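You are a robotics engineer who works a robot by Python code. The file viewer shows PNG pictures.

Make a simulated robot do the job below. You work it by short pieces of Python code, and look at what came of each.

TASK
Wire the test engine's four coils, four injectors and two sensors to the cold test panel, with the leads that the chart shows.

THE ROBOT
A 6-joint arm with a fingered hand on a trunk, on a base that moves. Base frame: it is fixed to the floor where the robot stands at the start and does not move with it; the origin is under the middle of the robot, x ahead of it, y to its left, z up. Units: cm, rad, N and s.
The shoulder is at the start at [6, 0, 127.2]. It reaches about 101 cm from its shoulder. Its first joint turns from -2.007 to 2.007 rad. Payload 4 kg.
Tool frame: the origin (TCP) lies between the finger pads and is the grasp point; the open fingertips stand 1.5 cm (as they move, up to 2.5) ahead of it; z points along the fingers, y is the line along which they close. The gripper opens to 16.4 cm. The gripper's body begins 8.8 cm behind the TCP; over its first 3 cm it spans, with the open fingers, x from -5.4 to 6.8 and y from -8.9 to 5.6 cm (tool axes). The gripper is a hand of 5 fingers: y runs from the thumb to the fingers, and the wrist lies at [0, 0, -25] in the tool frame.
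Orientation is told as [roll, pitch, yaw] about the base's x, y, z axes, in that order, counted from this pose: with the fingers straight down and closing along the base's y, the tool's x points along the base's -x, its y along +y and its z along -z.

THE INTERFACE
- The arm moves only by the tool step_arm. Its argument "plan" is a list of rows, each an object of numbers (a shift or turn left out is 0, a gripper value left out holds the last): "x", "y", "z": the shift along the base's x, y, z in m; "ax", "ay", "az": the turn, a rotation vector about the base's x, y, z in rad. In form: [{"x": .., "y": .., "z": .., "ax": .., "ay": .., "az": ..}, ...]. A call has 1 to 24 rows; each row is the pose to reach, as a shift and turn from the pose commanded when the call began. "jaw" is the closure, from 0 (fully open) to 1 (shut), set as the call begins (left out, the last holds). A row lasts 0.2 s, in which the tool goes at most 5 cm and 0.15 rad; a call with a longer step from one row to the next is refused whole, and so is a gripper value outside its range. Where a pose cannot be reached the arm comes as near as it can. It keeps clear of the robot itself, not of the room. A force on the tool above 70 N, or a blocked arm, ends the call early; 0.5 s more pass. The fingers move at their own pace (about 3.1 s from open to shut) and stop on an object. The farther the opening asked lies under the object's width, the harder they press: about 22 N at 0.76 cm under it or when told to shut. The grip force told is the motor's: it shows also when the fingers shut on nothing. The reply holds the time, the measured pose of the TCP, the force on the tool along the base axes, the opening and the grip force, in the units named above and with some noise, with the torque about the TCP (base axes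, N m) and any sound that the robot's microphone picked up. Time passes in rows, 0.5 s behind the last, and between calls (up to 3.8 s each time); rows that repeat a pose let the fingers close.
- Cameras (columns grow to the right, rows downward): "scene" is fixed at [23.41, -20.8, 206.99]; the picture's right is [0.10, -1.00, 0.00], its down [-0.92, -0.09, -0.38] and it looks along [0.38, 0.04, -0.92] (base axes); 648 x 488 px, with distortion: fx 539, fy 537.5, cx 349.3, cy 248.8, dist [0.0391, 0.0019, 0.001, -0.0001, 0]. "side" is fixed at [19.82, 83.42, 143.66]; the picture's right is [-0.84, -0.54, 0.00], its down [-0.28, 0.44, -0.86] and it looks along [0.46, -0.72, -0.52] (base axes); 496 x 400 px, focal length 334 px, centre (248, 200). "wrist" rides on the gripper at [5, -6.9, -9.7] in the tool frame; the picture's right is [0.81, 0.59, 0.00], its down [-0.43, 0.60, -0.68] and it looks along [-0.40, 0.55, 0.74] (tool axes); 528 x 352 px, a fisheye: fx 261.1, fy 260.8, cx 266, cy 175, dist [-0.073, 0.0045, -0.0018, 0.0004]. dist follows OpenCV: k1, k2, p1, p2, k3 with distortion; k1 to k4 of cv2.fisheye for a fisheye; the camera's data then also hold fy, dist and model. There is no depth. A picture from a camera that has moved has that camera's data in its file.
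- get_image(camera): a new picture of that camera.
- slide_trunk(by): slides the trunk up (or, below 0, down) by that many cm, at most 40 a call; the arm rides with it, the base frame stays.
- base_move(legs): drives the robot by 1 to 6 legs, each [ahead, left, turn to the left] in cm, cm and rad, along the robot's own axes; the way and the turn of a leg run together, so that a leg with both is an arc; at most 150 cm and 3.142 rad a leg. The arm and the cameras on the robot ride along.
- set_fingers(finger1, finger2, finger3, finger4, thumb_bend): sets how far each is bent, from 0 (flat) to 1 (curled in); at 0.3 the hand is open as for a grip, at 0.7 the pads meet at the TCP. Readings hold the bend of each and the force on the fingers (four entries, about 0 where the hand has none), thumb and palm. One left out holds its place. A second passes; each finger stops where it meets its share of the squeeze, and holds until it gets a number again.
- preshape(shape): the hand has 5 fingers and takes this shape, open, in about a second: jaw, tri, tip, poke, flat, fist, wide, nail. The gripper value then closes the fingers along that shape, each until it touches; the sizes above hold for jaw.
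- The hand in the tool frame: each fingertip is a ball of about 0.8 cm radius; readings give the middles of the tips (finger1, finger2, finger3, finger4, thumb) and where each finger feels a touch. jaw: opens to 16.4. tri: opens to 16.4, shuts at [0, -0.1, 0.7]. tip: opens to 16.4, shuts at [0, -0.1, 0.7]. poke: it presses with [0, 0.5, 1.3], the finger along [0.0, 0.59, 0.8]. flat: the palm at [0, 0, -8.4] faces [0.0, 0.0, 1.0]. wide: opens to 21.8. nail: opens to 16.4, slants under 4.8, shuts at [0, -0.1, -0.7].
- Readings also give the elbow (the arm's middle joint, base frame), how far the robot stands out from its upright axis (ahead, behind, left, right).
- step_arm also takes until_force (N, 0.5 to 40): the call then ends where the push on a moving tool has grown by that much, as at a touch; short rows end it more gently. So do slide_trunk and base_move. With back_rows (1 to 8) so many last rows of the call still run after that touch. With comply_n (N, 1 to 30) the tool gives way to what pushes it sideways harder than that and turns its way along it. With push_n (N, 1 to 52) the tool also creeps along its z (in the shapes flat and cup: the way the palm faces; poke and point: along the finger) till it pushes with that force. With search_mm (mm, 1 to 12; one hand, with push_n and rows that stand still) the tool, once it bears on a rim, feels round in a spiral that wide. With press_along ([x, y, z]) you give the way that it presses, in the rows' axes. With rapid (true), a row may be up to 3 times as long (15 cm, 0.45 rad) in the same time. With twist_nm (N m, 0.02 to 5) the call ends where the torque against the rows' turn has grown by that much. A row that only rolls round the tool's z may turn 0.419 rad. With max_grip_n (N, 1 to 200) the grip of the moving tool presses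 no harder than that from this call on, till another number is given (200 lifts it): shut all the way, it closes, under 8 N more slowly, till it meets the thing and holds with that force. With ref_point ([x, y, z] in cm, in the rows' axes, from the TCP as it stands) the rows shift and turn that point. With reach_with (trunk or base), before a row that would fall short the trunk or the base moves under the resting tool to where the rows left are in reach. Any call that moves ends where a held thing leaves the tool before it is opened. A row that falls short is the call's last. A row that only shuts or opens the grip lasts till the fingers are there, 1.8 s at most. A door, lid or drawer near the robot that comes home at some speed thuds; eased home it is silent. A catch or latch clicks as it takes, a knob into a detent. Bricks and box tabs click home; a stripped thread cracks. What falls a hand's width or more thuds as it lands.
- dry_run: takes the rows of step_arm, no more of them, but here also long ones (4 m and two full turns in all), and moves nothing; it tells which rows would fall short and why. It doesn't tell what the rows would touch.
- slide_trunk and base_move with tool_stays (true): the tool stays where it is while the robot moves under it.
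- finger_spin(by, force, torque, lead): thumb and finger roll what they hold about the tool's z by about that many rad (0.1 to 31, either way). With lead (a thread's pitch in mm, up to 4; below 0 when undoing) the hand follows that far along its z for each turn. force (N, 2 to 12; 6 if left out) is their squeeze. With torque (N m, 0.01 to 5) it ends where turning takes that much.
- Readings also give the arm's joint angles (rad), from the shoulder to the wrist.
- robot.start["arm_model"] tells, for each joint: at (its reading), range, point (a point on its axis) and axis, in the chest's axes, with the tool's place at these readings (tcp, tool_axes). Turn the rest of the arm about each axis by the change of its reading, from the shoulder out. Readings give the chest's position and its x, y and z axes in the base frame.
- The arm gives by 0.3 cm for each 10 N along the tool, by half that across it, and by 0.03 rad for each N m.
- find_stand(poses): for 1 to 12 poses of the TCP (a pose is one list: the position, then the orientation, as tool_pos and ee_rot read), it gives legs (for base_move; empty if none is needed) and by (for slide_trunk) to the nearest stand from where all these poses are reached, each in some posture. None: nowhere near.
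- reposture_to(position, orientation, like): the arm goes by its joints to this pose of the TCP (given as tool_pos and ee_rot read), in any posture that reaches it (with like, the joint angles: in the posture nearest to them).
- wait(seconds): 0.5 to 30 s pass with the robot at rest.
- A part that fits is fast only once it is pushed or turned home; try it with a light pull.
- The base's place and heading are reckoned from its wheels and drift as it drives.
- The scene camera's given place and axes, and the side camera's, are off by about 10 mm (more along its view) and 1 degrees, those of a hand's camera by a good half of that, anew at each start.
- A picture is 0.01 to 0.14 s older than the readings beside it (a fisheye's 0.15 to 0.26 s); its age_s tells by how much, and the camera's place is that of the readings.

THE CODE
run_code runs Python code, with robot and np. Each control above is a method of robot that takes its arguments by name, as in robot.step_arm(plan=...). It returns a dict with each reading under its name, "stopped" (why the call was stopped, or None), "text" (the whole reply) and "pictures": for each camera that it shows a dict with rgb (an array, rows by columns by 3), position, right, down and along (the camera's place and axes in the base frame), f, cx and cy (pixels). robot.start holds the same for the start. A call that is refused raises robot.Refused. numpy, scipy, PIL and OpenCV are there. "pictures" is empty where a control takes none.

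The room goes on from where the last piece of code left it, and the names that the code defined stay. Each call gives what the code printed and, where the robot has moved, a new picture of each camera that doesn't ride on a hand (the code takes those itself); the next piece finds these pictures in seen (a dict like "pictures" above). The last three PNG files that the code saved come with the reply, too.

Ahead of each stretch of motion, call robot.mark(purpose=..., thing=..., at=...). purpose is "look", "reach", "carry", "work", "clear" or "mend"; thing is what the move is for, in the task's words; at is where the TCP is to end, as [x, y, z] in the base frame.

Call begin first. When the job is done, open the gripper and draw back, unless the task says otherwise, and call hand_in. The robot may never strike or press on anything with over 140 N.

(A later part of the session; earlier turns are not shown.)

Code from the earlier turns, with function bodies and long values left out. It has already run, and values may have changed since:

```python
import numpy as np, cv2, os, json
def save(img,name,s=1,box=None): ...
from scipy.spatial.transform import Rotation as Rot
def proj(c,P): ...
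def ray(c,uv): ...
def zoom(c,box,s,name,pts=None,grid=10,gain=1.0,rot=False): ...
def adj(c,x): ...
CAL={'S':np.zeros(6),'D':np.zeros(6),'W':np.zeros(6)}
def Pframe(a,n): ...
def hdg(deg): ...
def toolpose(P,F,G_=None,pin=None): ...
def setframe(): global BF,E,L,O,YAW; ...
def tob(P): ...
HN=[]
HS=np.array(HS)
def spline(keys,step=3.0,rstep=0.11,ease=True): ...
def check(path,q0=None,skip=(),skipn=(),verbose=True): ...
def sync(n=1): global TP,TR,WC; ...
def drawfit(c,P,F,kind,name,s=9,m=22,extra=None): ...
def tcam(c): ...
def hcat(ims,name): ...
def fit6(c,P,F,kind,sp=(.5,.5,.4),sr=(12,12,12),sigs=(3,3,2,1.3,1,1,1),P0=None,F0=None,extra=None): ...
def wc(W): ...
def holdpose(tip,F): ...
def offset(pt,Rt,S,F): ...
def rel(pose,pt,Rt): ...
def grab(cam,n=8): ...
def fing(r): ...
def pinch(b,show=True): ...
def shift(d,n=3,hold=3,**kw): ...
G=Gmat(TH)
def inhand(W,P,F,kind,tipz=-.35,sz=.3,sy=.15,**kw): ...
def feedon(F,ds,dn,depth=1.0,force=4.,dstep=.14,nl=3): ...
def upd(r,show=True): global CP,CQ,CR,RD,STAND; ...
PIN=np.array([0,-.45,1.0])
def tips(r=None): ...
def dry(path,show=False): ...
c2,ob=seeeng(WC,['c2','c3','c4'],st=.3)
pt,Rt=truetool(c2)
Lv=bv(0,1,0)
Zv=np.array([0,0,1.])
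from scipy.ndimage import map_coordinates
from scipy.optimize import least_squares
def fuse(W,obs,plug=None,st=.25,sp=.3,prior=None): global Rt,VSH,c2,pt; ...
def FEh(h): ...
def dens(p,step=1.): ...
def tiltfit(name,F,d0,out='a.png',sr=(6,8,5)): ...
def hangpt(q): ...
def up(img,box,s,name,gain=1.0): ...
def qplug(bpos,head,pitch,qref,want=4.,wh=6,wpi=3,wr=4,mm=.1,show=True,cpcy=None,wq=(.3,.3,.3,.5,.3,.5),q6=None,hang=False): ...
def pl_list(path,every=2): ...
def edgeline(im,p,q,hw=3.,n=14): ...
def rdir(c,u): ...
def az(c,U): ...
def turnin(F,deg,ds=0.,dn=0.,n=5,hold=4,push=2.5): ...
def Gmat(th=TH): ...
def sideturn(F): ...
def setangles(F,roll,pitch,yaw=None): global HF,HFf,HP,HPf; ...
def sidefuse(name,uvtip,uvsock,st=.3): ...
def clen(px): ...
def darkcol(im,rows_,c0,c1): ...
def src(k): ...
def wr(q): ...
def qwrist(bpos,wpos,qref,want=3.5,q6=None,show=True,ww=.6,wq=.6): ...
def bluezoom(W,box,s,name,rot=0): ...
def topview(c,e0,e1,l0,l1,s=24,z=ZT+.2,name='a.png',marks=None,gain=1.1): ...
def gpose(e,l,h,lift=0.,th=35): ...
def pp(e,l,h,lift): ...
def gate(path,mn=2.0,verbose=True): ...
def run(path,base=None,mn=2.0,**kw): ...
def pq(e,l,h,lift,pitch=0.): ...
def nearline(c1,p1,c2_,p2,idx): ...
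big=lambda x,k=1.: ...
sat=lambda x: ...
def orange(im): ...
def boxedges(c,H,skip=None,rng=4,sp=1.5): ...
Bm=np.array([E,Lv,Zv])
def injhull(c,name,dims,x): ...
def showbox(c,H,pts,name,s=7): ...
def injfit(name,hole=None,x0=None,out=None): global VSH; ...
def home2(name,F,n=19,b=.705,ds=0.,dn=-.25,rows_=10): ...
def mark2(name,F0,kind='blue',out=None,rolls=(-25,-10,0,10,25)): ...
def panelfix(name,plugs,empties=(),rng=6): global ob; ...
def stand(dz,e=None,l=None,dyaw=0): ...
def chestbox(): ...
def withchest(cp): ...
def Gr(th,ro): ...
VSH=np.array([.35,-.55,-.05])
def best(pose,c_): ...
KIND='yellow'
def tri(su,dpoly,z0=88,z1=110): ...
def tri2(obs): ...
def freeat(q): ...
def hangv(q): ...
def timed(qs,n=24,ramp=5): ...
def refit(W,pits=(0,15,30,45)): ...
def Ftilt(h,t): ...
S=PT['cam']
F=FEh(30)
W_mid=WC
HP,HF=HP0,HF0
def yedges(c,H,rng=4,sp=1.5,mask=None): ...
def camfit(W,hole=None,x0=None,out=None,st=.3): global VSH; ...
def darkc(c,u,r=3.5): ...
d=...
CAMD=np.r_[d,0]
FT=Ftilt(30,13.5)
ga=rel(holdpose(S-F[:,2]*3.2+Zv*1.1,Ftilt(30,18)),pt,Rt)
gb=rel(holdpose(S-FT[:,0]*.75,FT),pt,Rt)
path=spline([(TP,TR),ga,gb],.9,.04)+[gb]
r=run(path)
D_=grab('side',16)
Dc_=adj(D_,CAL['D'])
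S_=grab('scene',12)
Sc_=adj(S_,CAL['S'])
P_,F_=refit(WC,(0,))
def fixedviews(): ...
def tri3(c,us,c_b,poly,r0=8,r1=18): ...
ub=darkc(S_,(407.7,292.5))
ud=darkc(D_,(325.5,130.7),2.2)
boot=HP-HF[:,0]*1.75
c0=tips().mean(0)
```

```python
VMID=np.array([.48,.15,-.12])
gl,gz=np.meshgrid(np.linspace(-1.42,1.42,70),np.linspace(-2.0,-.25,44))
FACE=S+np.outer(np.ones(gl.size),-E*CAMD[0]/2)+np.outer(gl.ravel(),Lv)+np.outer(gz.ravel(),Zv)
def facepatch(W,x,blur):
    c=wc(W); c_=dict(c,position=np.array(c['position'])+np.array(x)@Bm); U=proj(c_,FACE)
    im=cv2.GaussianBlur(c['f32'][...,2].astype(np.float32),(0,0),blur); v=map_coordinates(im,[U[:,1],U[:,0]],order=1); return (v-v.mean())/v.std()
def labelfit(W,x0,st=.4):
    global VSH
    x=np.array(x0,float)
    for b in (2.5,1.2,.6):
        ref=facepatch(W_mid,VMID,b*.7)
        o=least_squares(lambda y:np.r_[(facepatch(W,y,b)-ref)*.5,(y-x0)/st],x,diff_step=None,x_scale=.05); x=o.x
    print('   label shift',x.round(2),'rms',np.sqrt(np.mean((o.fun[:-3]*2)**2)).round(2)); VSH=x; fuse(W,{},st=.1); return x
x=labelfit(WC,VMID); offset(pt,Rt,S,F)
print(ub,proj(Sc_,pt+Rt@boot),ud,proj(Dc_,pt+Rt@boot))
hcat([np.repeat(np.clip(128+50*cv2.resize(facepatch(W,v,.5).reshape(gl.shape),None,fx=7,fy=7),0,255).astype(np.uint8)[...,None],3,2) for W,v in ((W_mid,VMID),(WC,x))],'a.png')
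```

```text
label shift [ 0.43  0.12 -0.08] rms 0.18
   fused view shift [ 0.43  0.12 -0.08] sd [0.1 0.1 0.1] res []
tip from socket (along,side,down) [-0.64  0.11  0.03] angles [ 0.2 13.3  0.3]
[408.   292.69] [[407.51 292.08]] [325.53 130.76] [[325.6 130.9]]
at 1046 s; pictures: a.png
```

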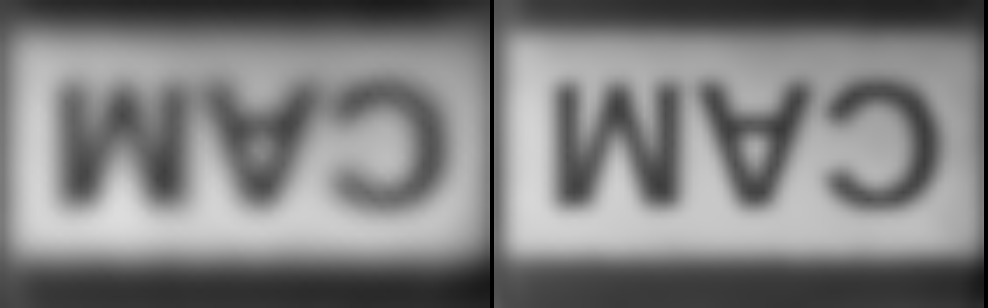

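```python
robot.mark(purpose='mend',thing='yellow plug turned in the pinch: pivot it straight on its pin at the cam sensor',at=(TP+F@[.9,0,-2.5]).round(1).tolist())
feedon(F,-.11,-.04,.78,2.5,dstep=.13,nl=3); sync(10); labelfit(WC,VSH); offset(pt,Rt,S,F)
zoom(WC,(180,85,250,150),13,'b.png',pts=np.vstack([proj(c2,S),proj(tcam(WC),HP+HF[:,0]*2.72)]),gain=1.5)
```

```text
t=1047.3 q [ 1.31  1.41  1.86 -1.76 -1.3  -0.05] stop:  ['touch: [[0.67, -0.17, 0.52], -, -, [-0.67, -0.13, 0.59], -]', 'stops so far: 1']
   bend 0.69 0.7 f1 [ 1.3  -0.11  0.71] f4 [-1.24 -0.05  0.66] forces [7.5, 0.0, 0.0, 7.5, 0.0, 0.0] F bench [-0.3 -0.7 -0.4]
   moved [ 0.77 -0.19 -0.06]
   label shift [ 0.38  0.29 -0.06] rms 0.17
   fused view shift [ 0.38  0.29 -0.06] sd [0.1 0.1 0.1] res []
tip from socket (along,side,down) [0.12 0.09 0.  ] angles [ 0.1 13.3  0.3]
at 1047 s; pictures: scene, side, b.png
```

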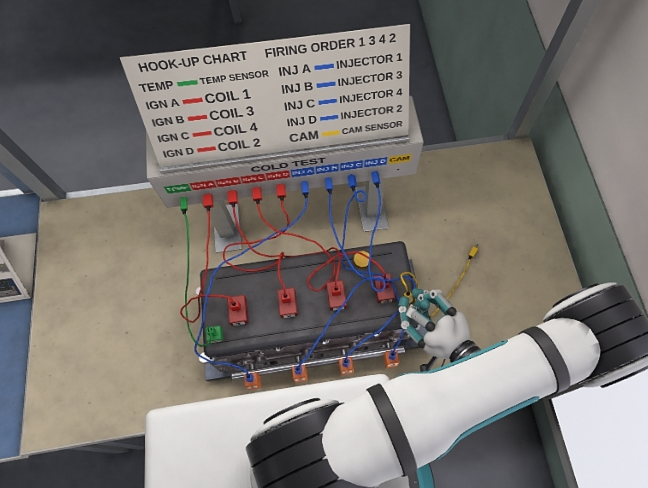

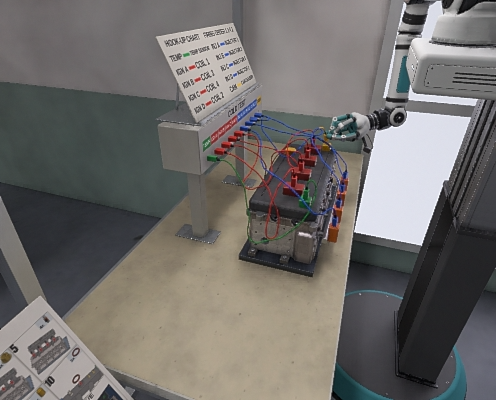

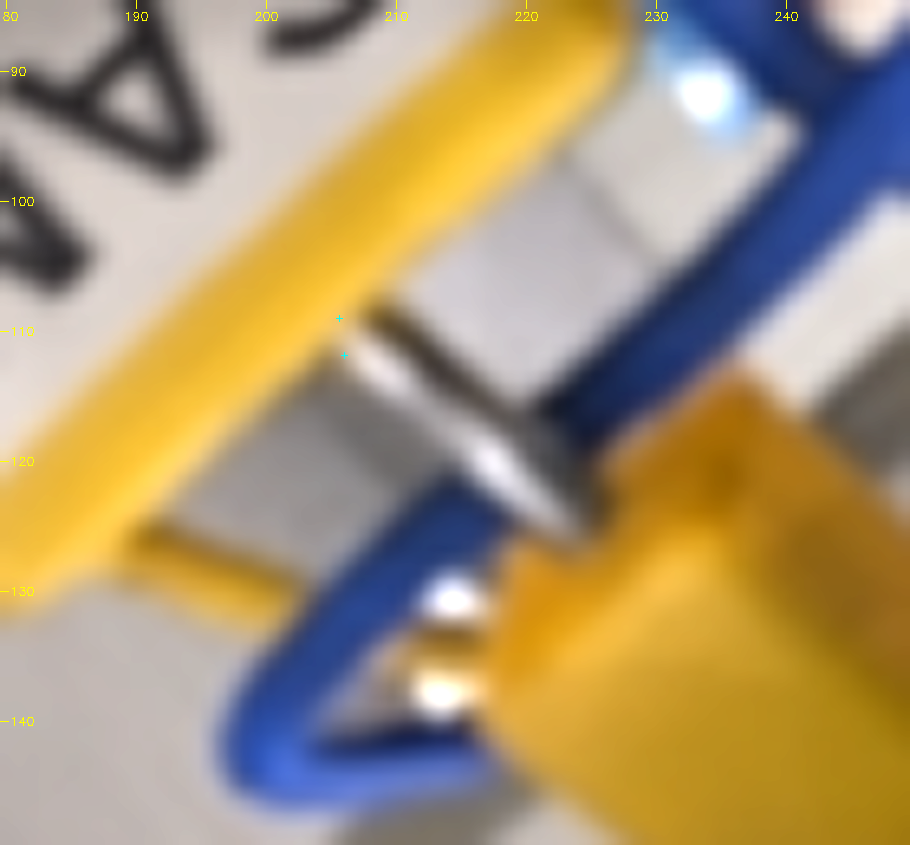

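```python
Lp=3.65; ph=np.radians(np.linspace(8.7,-27,9))[1:]; p0=np.radians(8.7)
pts=[F@[.08,-.03,0],F@[.16,-.05,0]]+[F@[.16+Lp*(np.cos(p0)-np.cos(p)),-.05,Lp*(np.sin(p)-np.sin(p0))] for p in ph]
T0=TP.copy(); r=upd(robot.step_arm(plan=[dict(x=float(v[0]/100),y=float(v[1]/100),z=float(v[2]/100)) for v in pts],until_force=6)); fing(r); sync(10); print('moved',((TP-T0)@F).round(2))
labelfit(WC,VSH); HP0,HF0=HP.copy(),HF.copy(); P_,F_=refit(WC,(0,-15,-30,-40)); drawfit(tcam(WC),P_,F_,KIND,'a.png',8); save(WC['rgb'],'b.png',2)
```

```text
t=1050.2 q [ 1.37  1.43  1.83 -1.83 -1.3  -0.03] stop: stopped in row 10: the held thing left the tool; the commanded pose is now  ['stops so far: 1']
   bend 0.72 0.73 f1 [ 0.68 -0.15  0.38] f4 [-0.56 -0.1   0.26] forces [0.0, 0.1, 0.1, 0.0, 0.0, 0.0] F bench [ 0.8 -0.2 -0.3]
moved [ 0.58 -0.12 -1.99]
   label shift [ 0.27  0.19 -0.09] rms 0.18
   fused view shift [ 0.27  0.19 -0.09] sd [0.1 0.1 0.1] res []
0 117 [-9.2 43.2  1.2] [[-1.09, 0.59, -0.31], [-1.07, -0.62, -0.63]]
-15 117 [-11.8  28.7   5.6] [[-1.04, 0.79, -0.23], [-1.16, -0.4, -0.62]]
-30 95 [ -0.1 -14.1 -10. ] [[-1.3, 0.22, -0.59], [-1.21, -1.03, -0.66]]
-40 93 [  5.1 -15.5 -10.5] [[-1.36, 0.1, -0.64], [-1.24, -1.14, -0.59]]
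at 1050 s; pictures: scene, side, a.png, b.png
```

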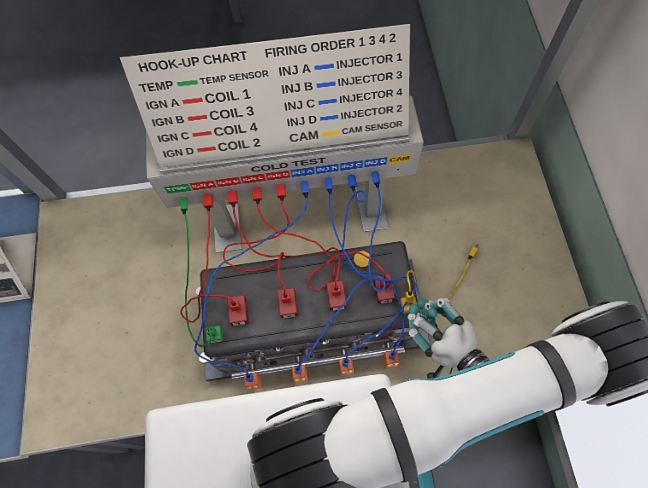

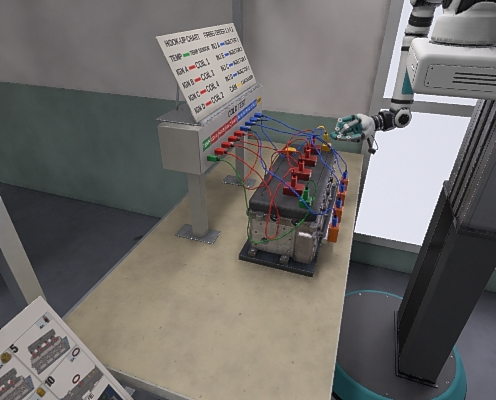

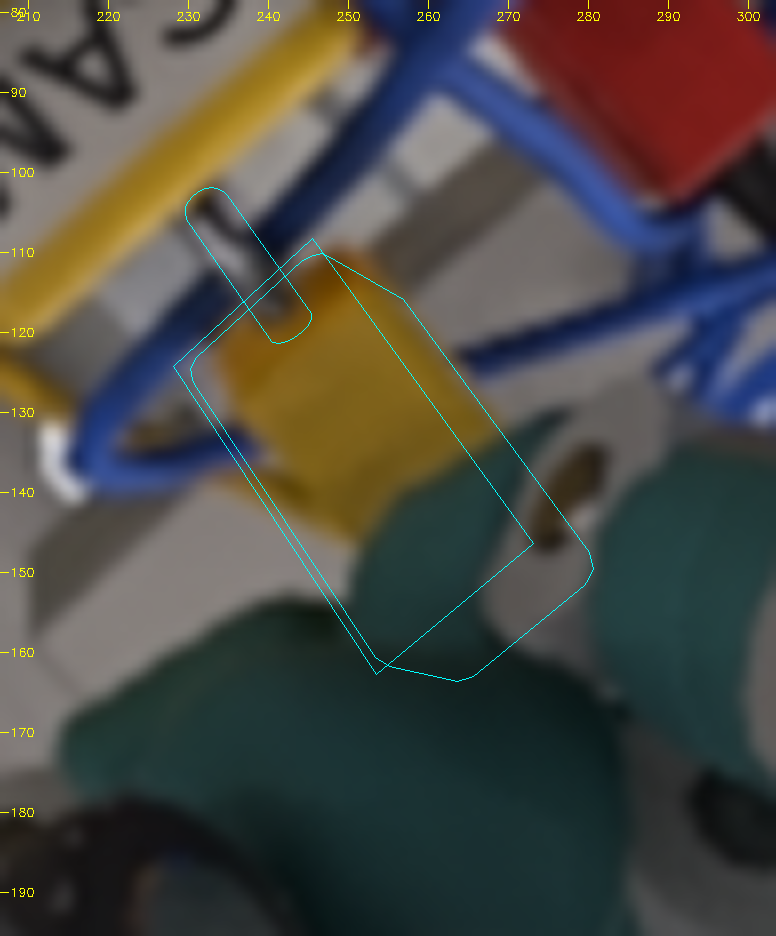

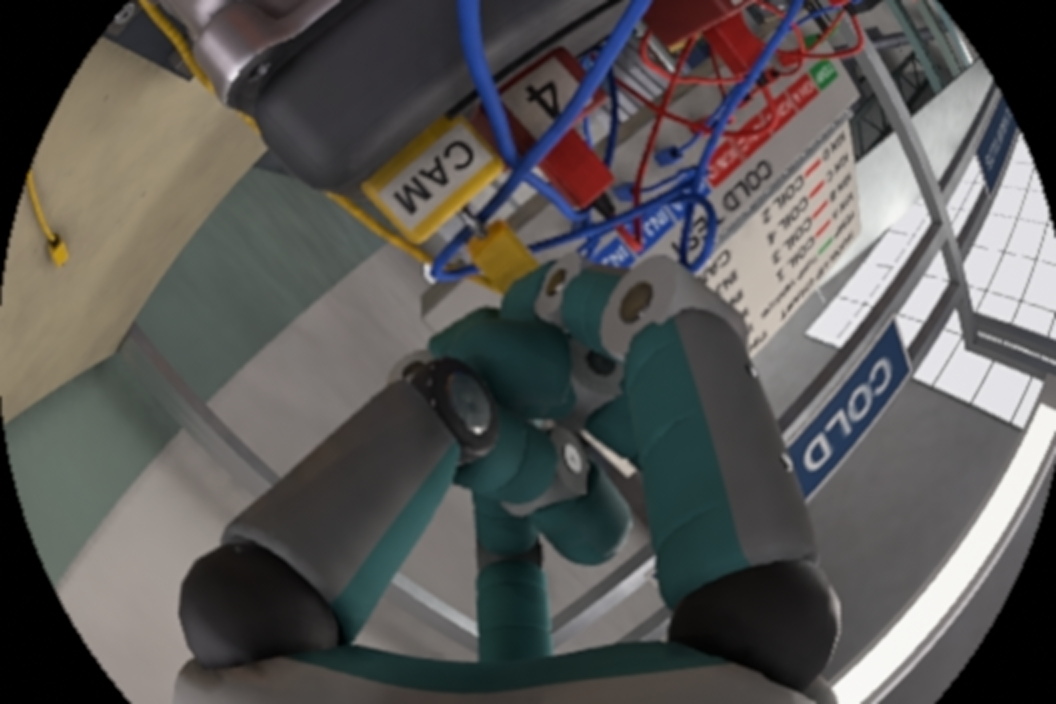

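```python
sync(14); labelfit(WC,VSH); x,back,tipc=tiltfit('cam',F,.35,sr=(12,8,6),out='a.png')
D_=grab('side',16); Dc_=adj(D_,CAL['D']); S_=grab('scene',14); Sc_=adj(S_,CAL['S'])
hcat([zoom(D_,(310,118,345,153),20,None,grid=5,gain=1.3),zoom(S_,(385,265,430,320),14,None,grid=5)],'b.png')
zoom(WC,(195,70,295,160),10,'c.png',gain=1.7)
```

```text
label shift [ 0.23  0.19 -0.09] rms 0.18
   fused view shift [ 0.23  0.19 -0.09] sd [0.1 0.1 0.1] res []
   depth 0.32 off [0.05 0.01] angles [17.1 10.6  5.5] sd [0.02 0.02 0.03 1.13 1.29 0.54] cost 77 back [-3.62 -0.39  0.63] tips mid [-2.94 -0.01 -2.  ]
at 1050 s; pictures: a.png, b.png, c.png
```

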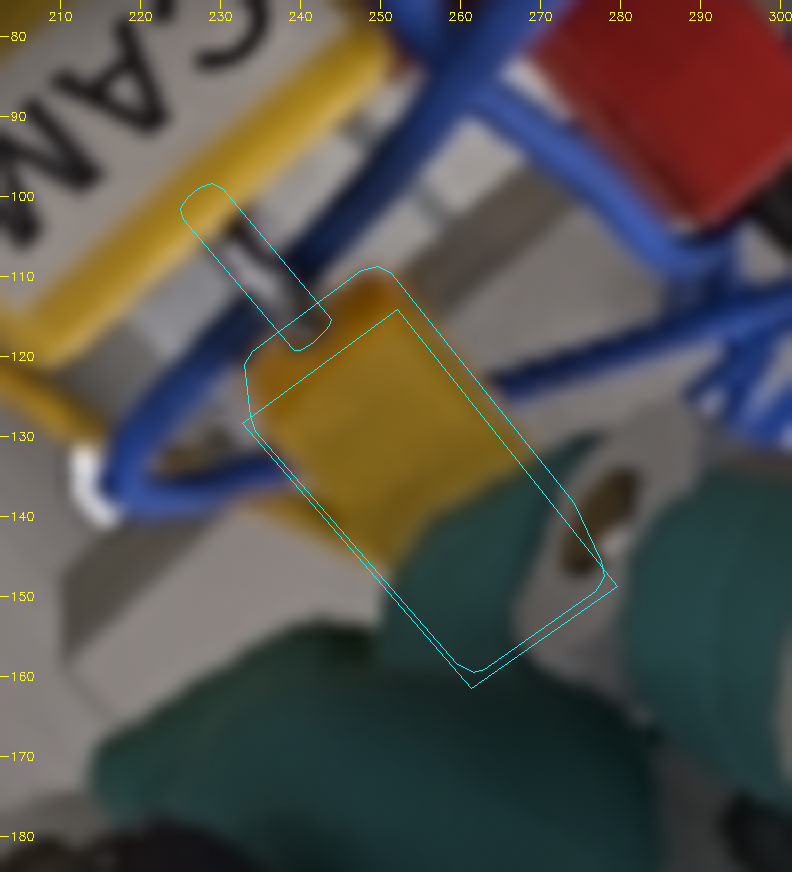

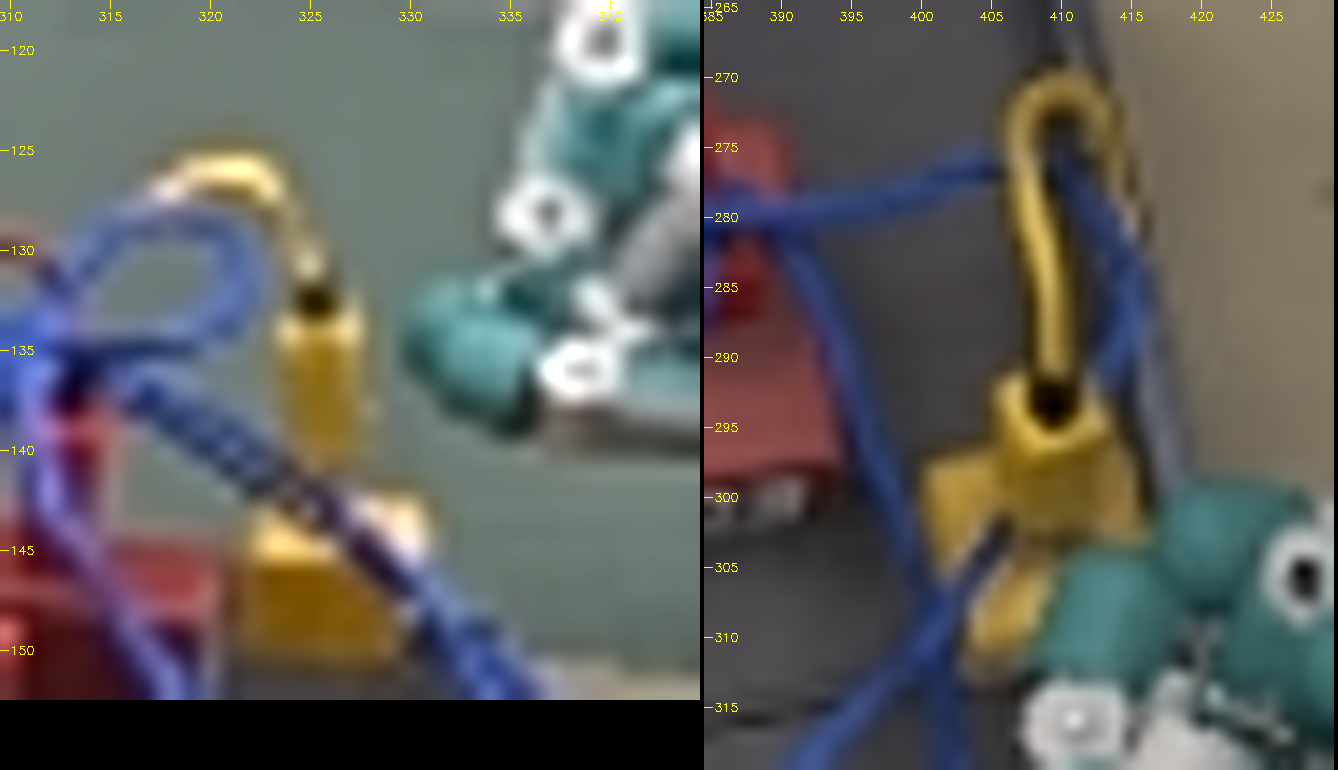

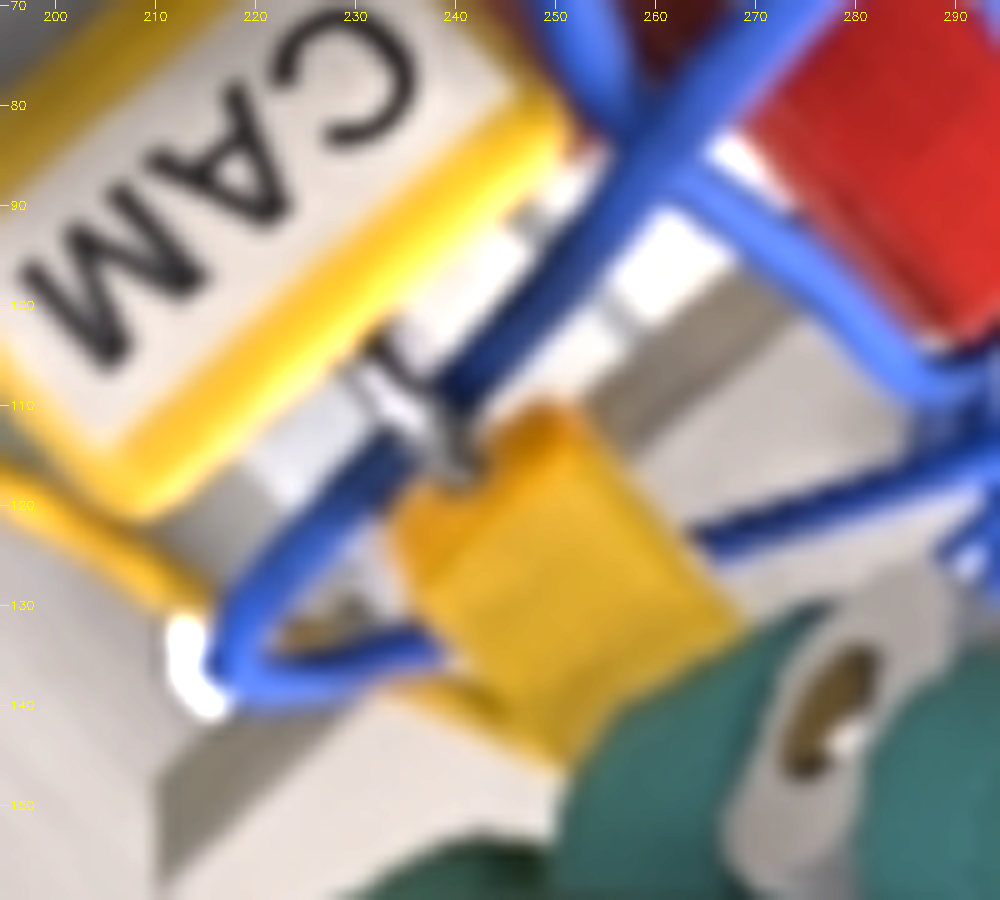

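```python
for n_,h_ in zip(HN,HS): print(n_,h_.round(2).tolist(),end='; ')
print(); print(RD['fingertips'],RD['bend']); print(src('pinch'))
F36=FEh(36)
def tri4(c,us,c_b,poly,r0=9,r1=20):
    dp=dens(np.array(poly,float),.1); out=[]
    for u in us:
        d=np.squeeze(ray(c,np.array(u,float))); d/=np.linalg.norm(d); P=np.array(c['position'])+np.outer(np.arange(r0,r1,.02),d); U=proj(c_b,P)
        e=np.linalg.norm(U[:,None]-dp[None],axis=2).min(1); i=e.argmin(); out.append(P[i])
        print(u,'bench rel',((P[i]-S)@Bm.T).round(2),'(down,s,n)',((P[i]-S)@F36).round(2),'res %.1f'%e[i])
    return np.array(out)
STR=tri4(c2,[(272,70),(260,84),(250,97),(240,109),(230,118),(222,126),(216,134)],Sc_,[(392,317),(397,312),(401,307.5),(406,302),(412.5,291),(414.8,286),(414,281),(410,276.5)])
print(x[3:6], back)
```

```text
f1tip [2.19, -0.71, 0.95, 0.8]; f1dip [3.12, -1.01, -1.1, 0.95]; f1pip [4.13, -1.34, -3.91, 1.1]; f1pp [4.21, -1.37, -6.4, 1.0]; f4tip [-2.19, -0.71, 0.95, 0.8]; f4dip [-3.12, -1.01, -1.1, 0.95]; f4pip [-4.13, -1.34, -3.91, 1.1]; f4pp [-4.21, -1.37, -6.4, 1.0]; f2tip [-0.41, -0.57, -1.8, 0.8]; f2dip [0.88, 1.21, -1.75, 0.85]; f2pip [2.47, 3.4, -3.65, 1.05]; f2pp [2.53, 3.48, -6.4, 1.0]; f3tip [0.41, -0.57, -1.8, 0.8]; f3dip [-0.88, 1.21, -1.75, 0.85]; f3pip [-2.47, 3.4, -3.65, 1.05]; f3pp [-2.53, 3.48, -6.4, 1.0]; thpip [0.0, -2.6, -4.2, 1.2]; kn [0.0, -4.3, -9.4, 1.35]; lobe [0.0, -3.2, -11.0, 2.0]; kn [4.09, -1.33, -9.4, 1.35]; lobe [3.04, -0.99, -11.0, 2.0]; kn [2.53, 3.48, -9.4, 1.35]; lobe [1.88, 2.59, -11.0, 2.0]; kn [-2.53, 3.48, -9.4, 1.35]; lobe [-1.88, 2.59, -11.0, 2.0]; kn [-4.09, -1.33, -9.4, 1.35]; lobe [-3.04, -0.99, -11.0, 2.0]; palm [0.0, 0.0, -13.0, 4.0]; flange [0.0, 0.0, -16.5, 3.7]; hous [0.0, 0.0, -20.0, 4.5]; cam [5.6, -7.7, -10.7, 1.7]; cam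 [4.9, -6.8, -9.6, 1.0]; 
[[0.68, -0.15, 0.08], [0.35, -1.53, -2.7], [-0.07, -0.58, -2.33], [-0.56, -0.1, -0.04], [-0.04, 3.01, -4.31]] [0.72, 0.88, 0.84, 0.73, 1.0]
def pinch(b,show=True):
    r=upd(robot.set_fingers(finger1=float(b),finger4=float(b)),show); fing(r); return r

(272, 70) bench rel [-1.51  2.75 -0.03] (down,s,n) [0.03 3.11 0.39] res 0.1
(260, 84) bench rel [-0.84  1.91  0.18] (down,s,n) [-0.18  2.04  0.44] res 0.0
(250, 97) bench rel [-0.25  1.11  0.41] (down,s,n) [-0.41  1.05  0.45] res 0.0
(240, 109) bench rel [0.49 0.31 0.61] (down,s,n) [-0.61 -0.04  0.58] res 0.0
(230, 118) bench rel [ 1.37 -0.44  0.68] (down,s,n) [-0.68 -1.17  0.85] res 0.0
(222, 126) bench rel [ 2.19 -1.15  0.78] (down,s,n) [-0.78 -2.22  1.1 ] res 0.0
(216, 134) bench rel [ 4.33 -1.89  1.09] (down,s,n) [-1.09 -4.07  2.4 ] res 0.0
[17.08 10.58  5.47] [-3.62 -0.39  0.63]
at 1050 s; pictures: none, as the robot has not moved
```

```python
x,back,tipc=tiltfit('cam',F,.32,sr=(12,8,6),out='a.png')
Fq=F@Rot.from_rotvec(np.radians(x[3:6])).as_matrix(); Pq=S+F@[0,x[1],x[2]]+Fq[:,0]*(x[0]-2.72)
print('plug axis',(Bm@Fq[:,0]).round(2),'n',(Bm@Fq[:,2]).round(2))
a_=Fq[:,0]; n_=hdg(YAW+26); n_=n_-a_*(n_@a_); n_/=np.linalg.norm(n_); Fg=Pframe(a_,n_)
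G42=Gmat(np.radians(42)); Qg=Pq+Fg[:,0]*.1-Fg[:,2]*.2
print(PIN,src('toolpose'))
robot.mark(purpose='mend',thing='yellow plug: grip anew to free the blue cord from under it',at=toolpose(Qg,Fg,G42,PIN)[0].round(1).tolist())
pinch(.64); sync(1); fuse(WC,{},st=.1)
gA=rel(toolpose(Qg-Fg[:,2]*1.7,Fg@Rot.from_euler('y',-6,degrees=True).as_matrix(),G42,PIN),pt,Rt); gB=rel(toolpose(Qg,Fg,G42,PIN),pt,Rt)
path=spline([(TP,TR),gA,gB],.9,.12)+[gB]; check(path); print(dry(path))
for p,R in path:
    t=(tips()@R.T+p+VSH@Bm-S)@F; f23=(np.array([[0,-.58,-2.0],[0,3.0,-4.0]])@R.T+p+VSH@Bm-S)@F; print(t.round(1).tolist(),f23.round(1).tolist())
```

```text
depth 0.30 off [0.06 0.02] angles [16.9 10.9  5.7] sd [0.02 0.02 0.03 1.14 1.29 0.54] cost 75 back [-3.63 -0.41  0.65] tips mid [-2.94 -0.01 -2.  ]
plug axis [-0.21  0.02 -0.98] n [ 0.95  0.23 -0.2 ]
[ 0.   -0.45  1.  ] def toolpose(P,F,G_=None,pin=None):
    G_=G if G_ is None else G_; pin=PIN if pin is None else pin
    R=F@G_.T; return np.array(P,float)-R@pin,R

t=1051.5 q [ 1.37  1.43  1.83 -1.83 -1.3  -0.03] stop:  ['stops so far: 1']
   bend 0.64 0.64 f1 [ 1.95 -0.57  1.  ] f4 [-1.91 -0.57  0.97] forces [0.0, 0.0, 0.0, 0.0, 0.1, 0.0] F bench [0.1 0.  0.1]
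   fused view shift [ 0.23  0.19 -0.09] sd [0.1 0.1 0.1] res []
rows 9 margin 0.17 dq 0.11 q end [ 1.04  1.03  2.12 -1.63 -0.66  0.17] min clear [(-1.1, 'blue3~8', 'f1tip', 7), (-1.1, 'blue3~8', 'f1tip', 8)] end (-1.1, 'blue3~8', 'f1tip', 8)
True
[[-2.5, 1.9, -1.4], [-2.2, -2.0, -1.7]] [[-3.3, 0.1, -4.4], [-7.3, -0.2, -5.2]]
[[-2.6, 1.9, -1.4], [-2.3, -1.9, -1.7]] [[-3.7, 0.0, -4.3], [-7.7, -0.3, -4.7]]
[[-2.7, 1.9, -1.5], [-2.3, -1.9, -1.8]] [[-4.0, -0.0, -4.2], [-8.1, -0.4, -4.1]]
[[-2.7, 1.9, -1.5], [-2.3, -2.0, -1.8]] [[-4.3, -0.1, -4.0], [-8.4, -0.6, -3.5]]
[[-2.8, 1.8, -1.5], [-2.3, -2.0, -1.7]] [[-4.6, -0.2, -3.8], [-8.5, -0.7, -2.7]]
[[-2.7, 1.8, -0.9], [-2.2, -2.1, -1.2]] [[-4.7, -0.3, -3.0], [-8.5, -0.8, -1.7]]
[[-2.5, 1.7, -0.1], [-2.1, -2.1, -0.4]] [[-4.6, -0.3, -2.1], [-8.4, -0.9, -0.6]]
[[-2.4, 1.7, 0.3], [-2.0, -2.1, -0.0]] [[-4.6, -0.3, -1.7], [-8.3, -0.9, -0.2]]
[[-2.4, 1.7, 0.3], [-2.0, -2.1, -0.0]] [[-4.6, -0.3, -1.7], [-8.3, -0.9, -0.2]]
at 1052 s; pictures: scene, side, a.png
```

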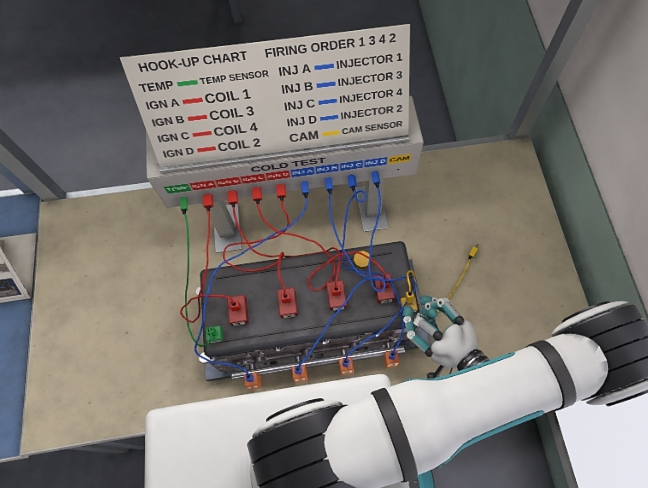

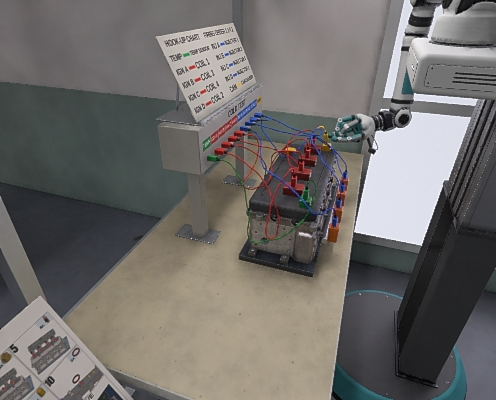

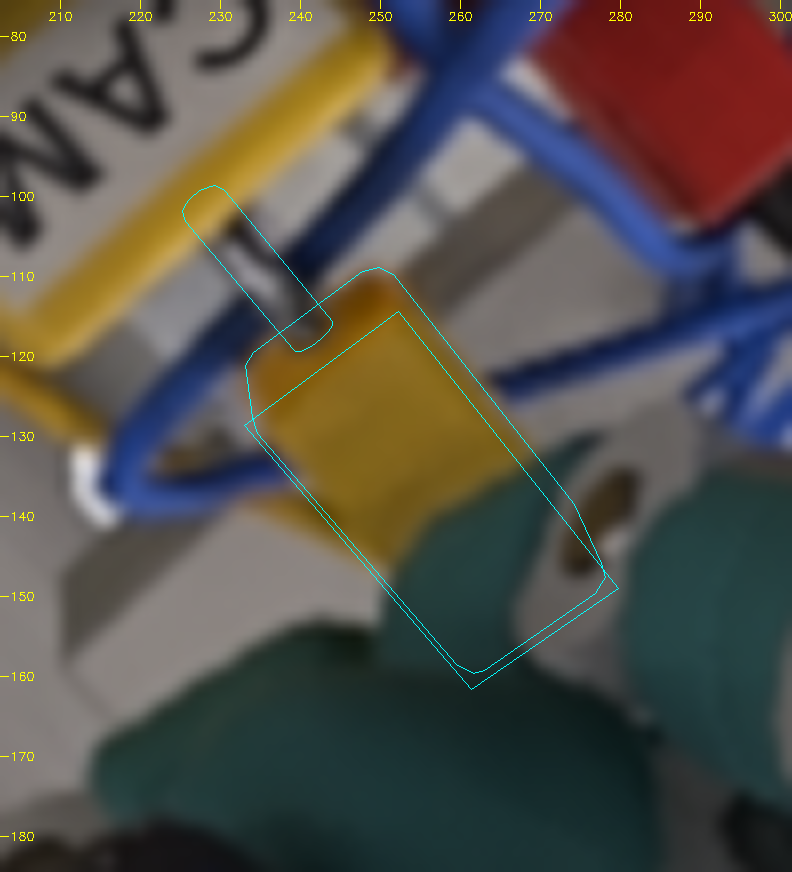

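```python
r=run(path); fing(r); sync(12); labelfit(WC,VSH)
o=fit6(c2,Pq,Fq,KIND,sp=(.15,.2,.15),sr=(10,4,4)); Pq2,Fq2=o[:2]; drawfit(c2,Pq2,Fq2,KIND,'a.png',8)
print('cost',o[2]['cost'],'tip',((Pq2+Fq2[:,0]*2.72-S)@F).round(2),'angles',np.degrees(Rot.from_matrix(F.T@Fq2).as_rotvec()).round(1),'tips',((tips()@Rt.T+pt-Pq2)@Fq2).round(2).tolist())
save(WC['rgb'],'b.png',2)
```

```text
gate (5.1, (7.1, 'chest', 'fore'), 5)
t=1054.2 q [ 1.06  1.03  2.13 -1.65 -0.67  0.16] stop:  ['stops so far: 1']
   err [-0.3  -0.06 -0.04] [ 0.32 -0.18  0.01] bench [-28.13 -21.47  99.54]
   bend 0.64 0.64 f1 [ 1.95 -0.57  1.  ] f4 [-1.91 -0.57  0.97] forces [0.0, 0.0, 0.0, 0.1, 0.0, 0.1] F bench [ 0.2  0.5 -0.1]
   label shift [ 0.31  0.14 -0.02] rms 0.12
   fused view shift [ 0.31  0.14 -0.02] sd [0.1 0.1 0.1] res []
cost 47 tip [ 0.19 -0.06  0.13] angles [17.6 11.3  3.6] tips [[0.29, 1.83, -1.16], [0.41, -1.91, -0.22]]
at 1054 s; pictures: scene, side, a.png, b.png
```

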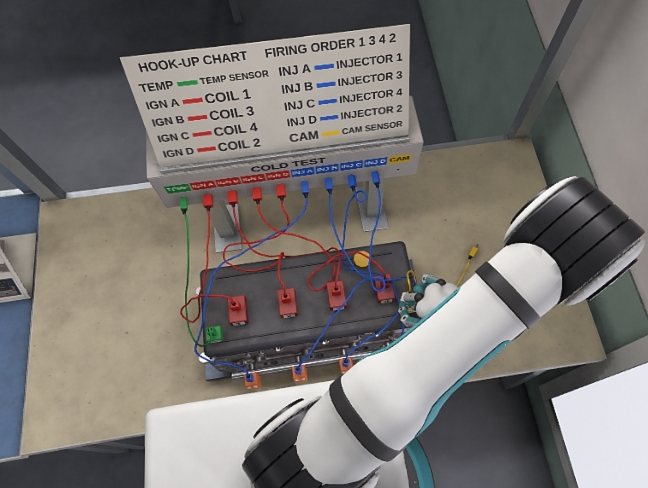

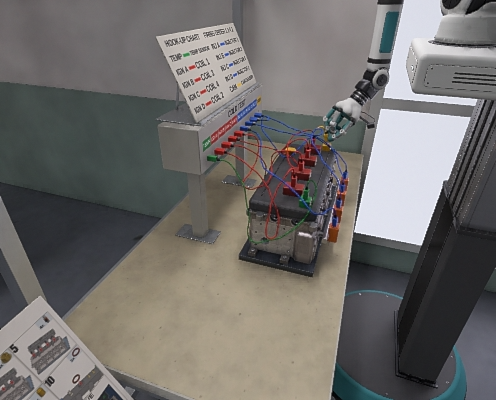

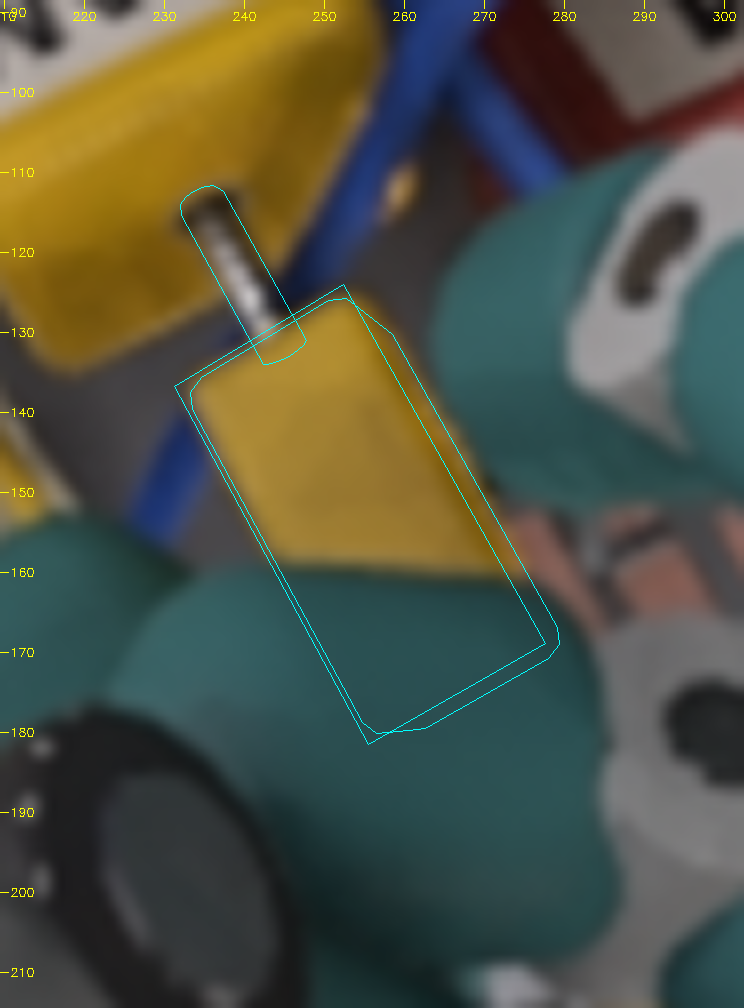

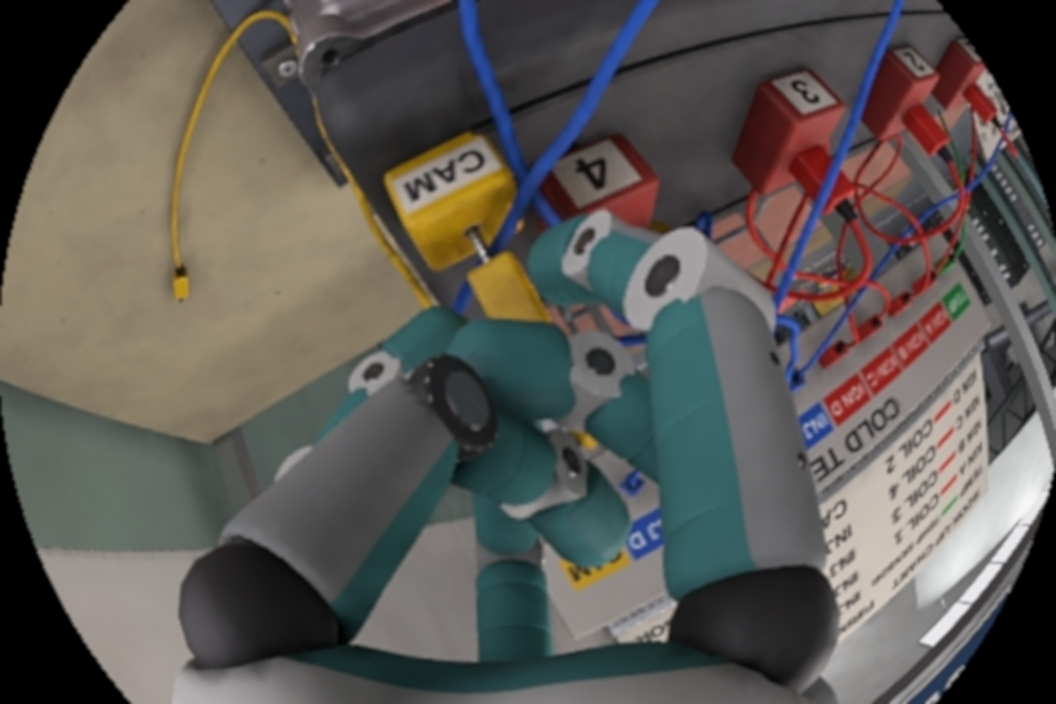

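```python
shift(Fg[:,2]*.48+Fg[:,0]*.1,n=1,hold=1)
pinch(.78); pinch(.9); sync(12); labelfit(WC,VSH)
o=fit6(c2,Pq2,Fg,KIND,sp=(.15,.2,.15),sr=(10,4,4)); Pq3,Fq3=o[:2]
print('cost',o[2]['cost'],'tip',((Pq3+Fq3[:,0]*2.72-S)@F).round(2),'angles',np.degrees(Rot.from_matrix(F.T@Fq3).as_rotvec()).round(1),'tips',((tips()@Rt.T+pt-Pq3)@Fq3).round(2).tolist())
HP,HF=Rt.T@(Pq3-pt),Rt.T@Fq3; drawfit(tcam(WC),HP,HF,KIND,'a.png',8); save(WC['rgb'],'b.png',2)
print(np.degrees(Rot.from_matrix(G.T@HF).as_rotvec()).round(1))
```

```text
t=1055.1 q [ 1.04  1.03  2.12 -1.63 -0.67  0.16] stop:  ['stops so far: 1']
   bend 0.64 0.64 f1 [ 1.95 -0.57  1.  ] f4 [-1.91 -0.57  0.97] forces [0.1, 0.0, 0.0, 0.0, 0.1, 0.0] F bench [-1.4  1.3 -0.2]
   bench [-27.77 -21.25  99.35]
t=1056.1 q [ 1.04  1.03  2.12 -1.63 -0.67  0.16] stop:  ['touch: [[0.75, -0.3, 0.38], -, -, [-0.84, -0.21, 0.45], -]', 'stops so far: 1']
   bend 0.69 0.68 f1 [ 1.2  -0.21  0.71] f4 [-1.38 -0.16  0.77] forces [6.8, 0.0, 0.0, 6.9, 0.0, 0.0] F bench [-0.1 -0.1  0. ]
t=1057.0 q [ 1.04  1.03  2.12 -1.63 -0.67  0.16] stop:  ['touch: [[0.64, -0.16, 0.29], -, -, [-0.81, -0.08, 0.45], -]', 'stops so far: 1']
   bend 0.7 0.68 f1 [ 1.2  -0.21  0.71] f4 [-1.38 -0.16  0.77] forces [7.3, 0.0, 0.0, 7.5, 0.0, 0.1] F bench [-0.1 -0.3  0. ]
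   label shift [ 0.36  0.06 -0.02] rms 0.1
   fused view shift [ 0.36  0.06 -0.02] sd [0.1 0.1 0.1] res []
cost 73 tip [-0.05 -0.33  0.3 ] angles [ 6.4 12.   4.6] tips [[0.24, 1.43, -0.45], [0.34, -1.14, -0.22]]
[ 3.4 -5.  -2. ]
at 1057 s; pictures: scene, side, a.png, b.png
```

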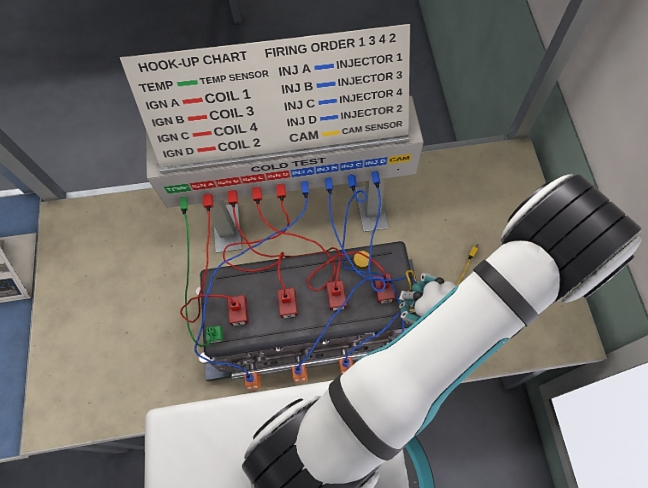

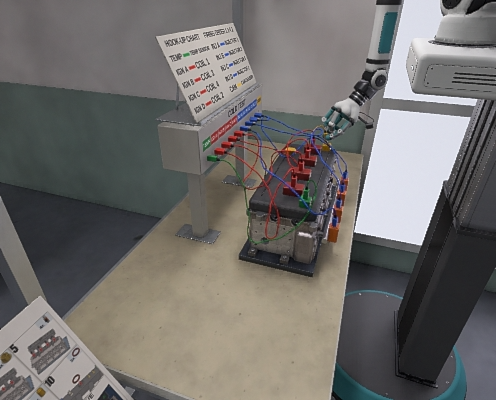

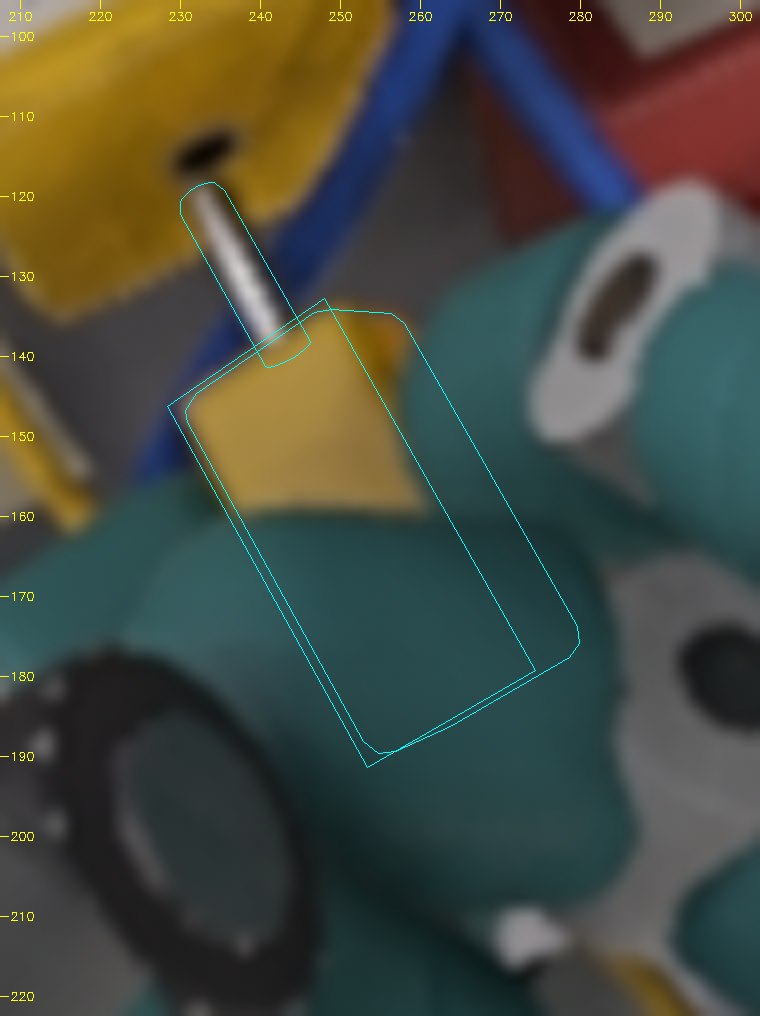

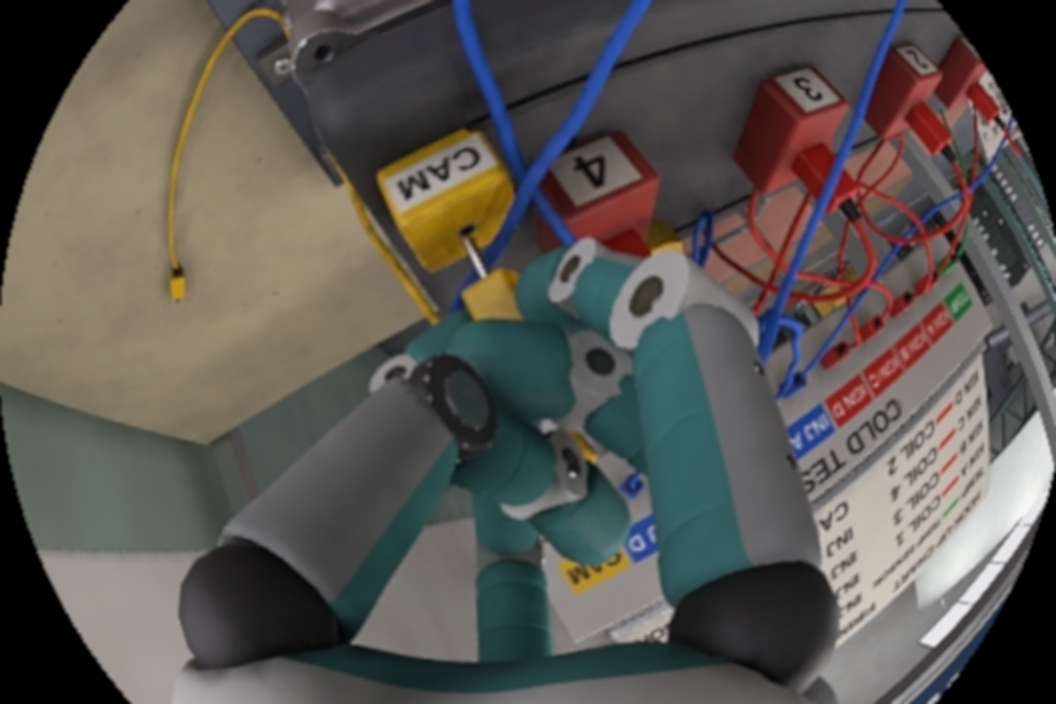

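```python
TIPZ=-.25
HP,HF=inhand(WC,HP,HF,KIND,tipz=TIPZ,sz=.15,sr=(4,4,5))[:2]; drawfit(tcam(WC),HP,HF,KIND,'c.png',8); offset(pt,Rt,S,F)
D_=grab('side',16); Dc_=adj(D_,CAL['D']); S_=grab('scene',14); Sc_=adj(S_,CAL['S'])
hcat([zoom(D_,(308,118,343,153),20,None,grid=5,gain=1.3,pts=proj(Dc_,STR)),zoom(S_,(385,260,430,320),12,None,grid=5,pts=proj(Sc_,STR))],'b.png')
zoom(WC,(195,70,295,170),10,'a.png',gain=1.5,pts=proj(c2,STR))
```

```text
in hand: shift [-0.69 -0.24  0.24] roll,pitch,yaw [ 3.7 -4.8 -2.1] sd [0.03, 0.05, 0.1, 1.47, 1.12, 0.74] cost 70 co [-0.19, 0.0] tips [[0.24, 1.43, -0.45], [0.34, -1.14, -0.21]]
tip from socket (along,side,down) [-0.06 -0.34  0.29] angles [ 6.6 12.2  4.5]
at 1057 s; pictures: c.png, b.png, a.png
```

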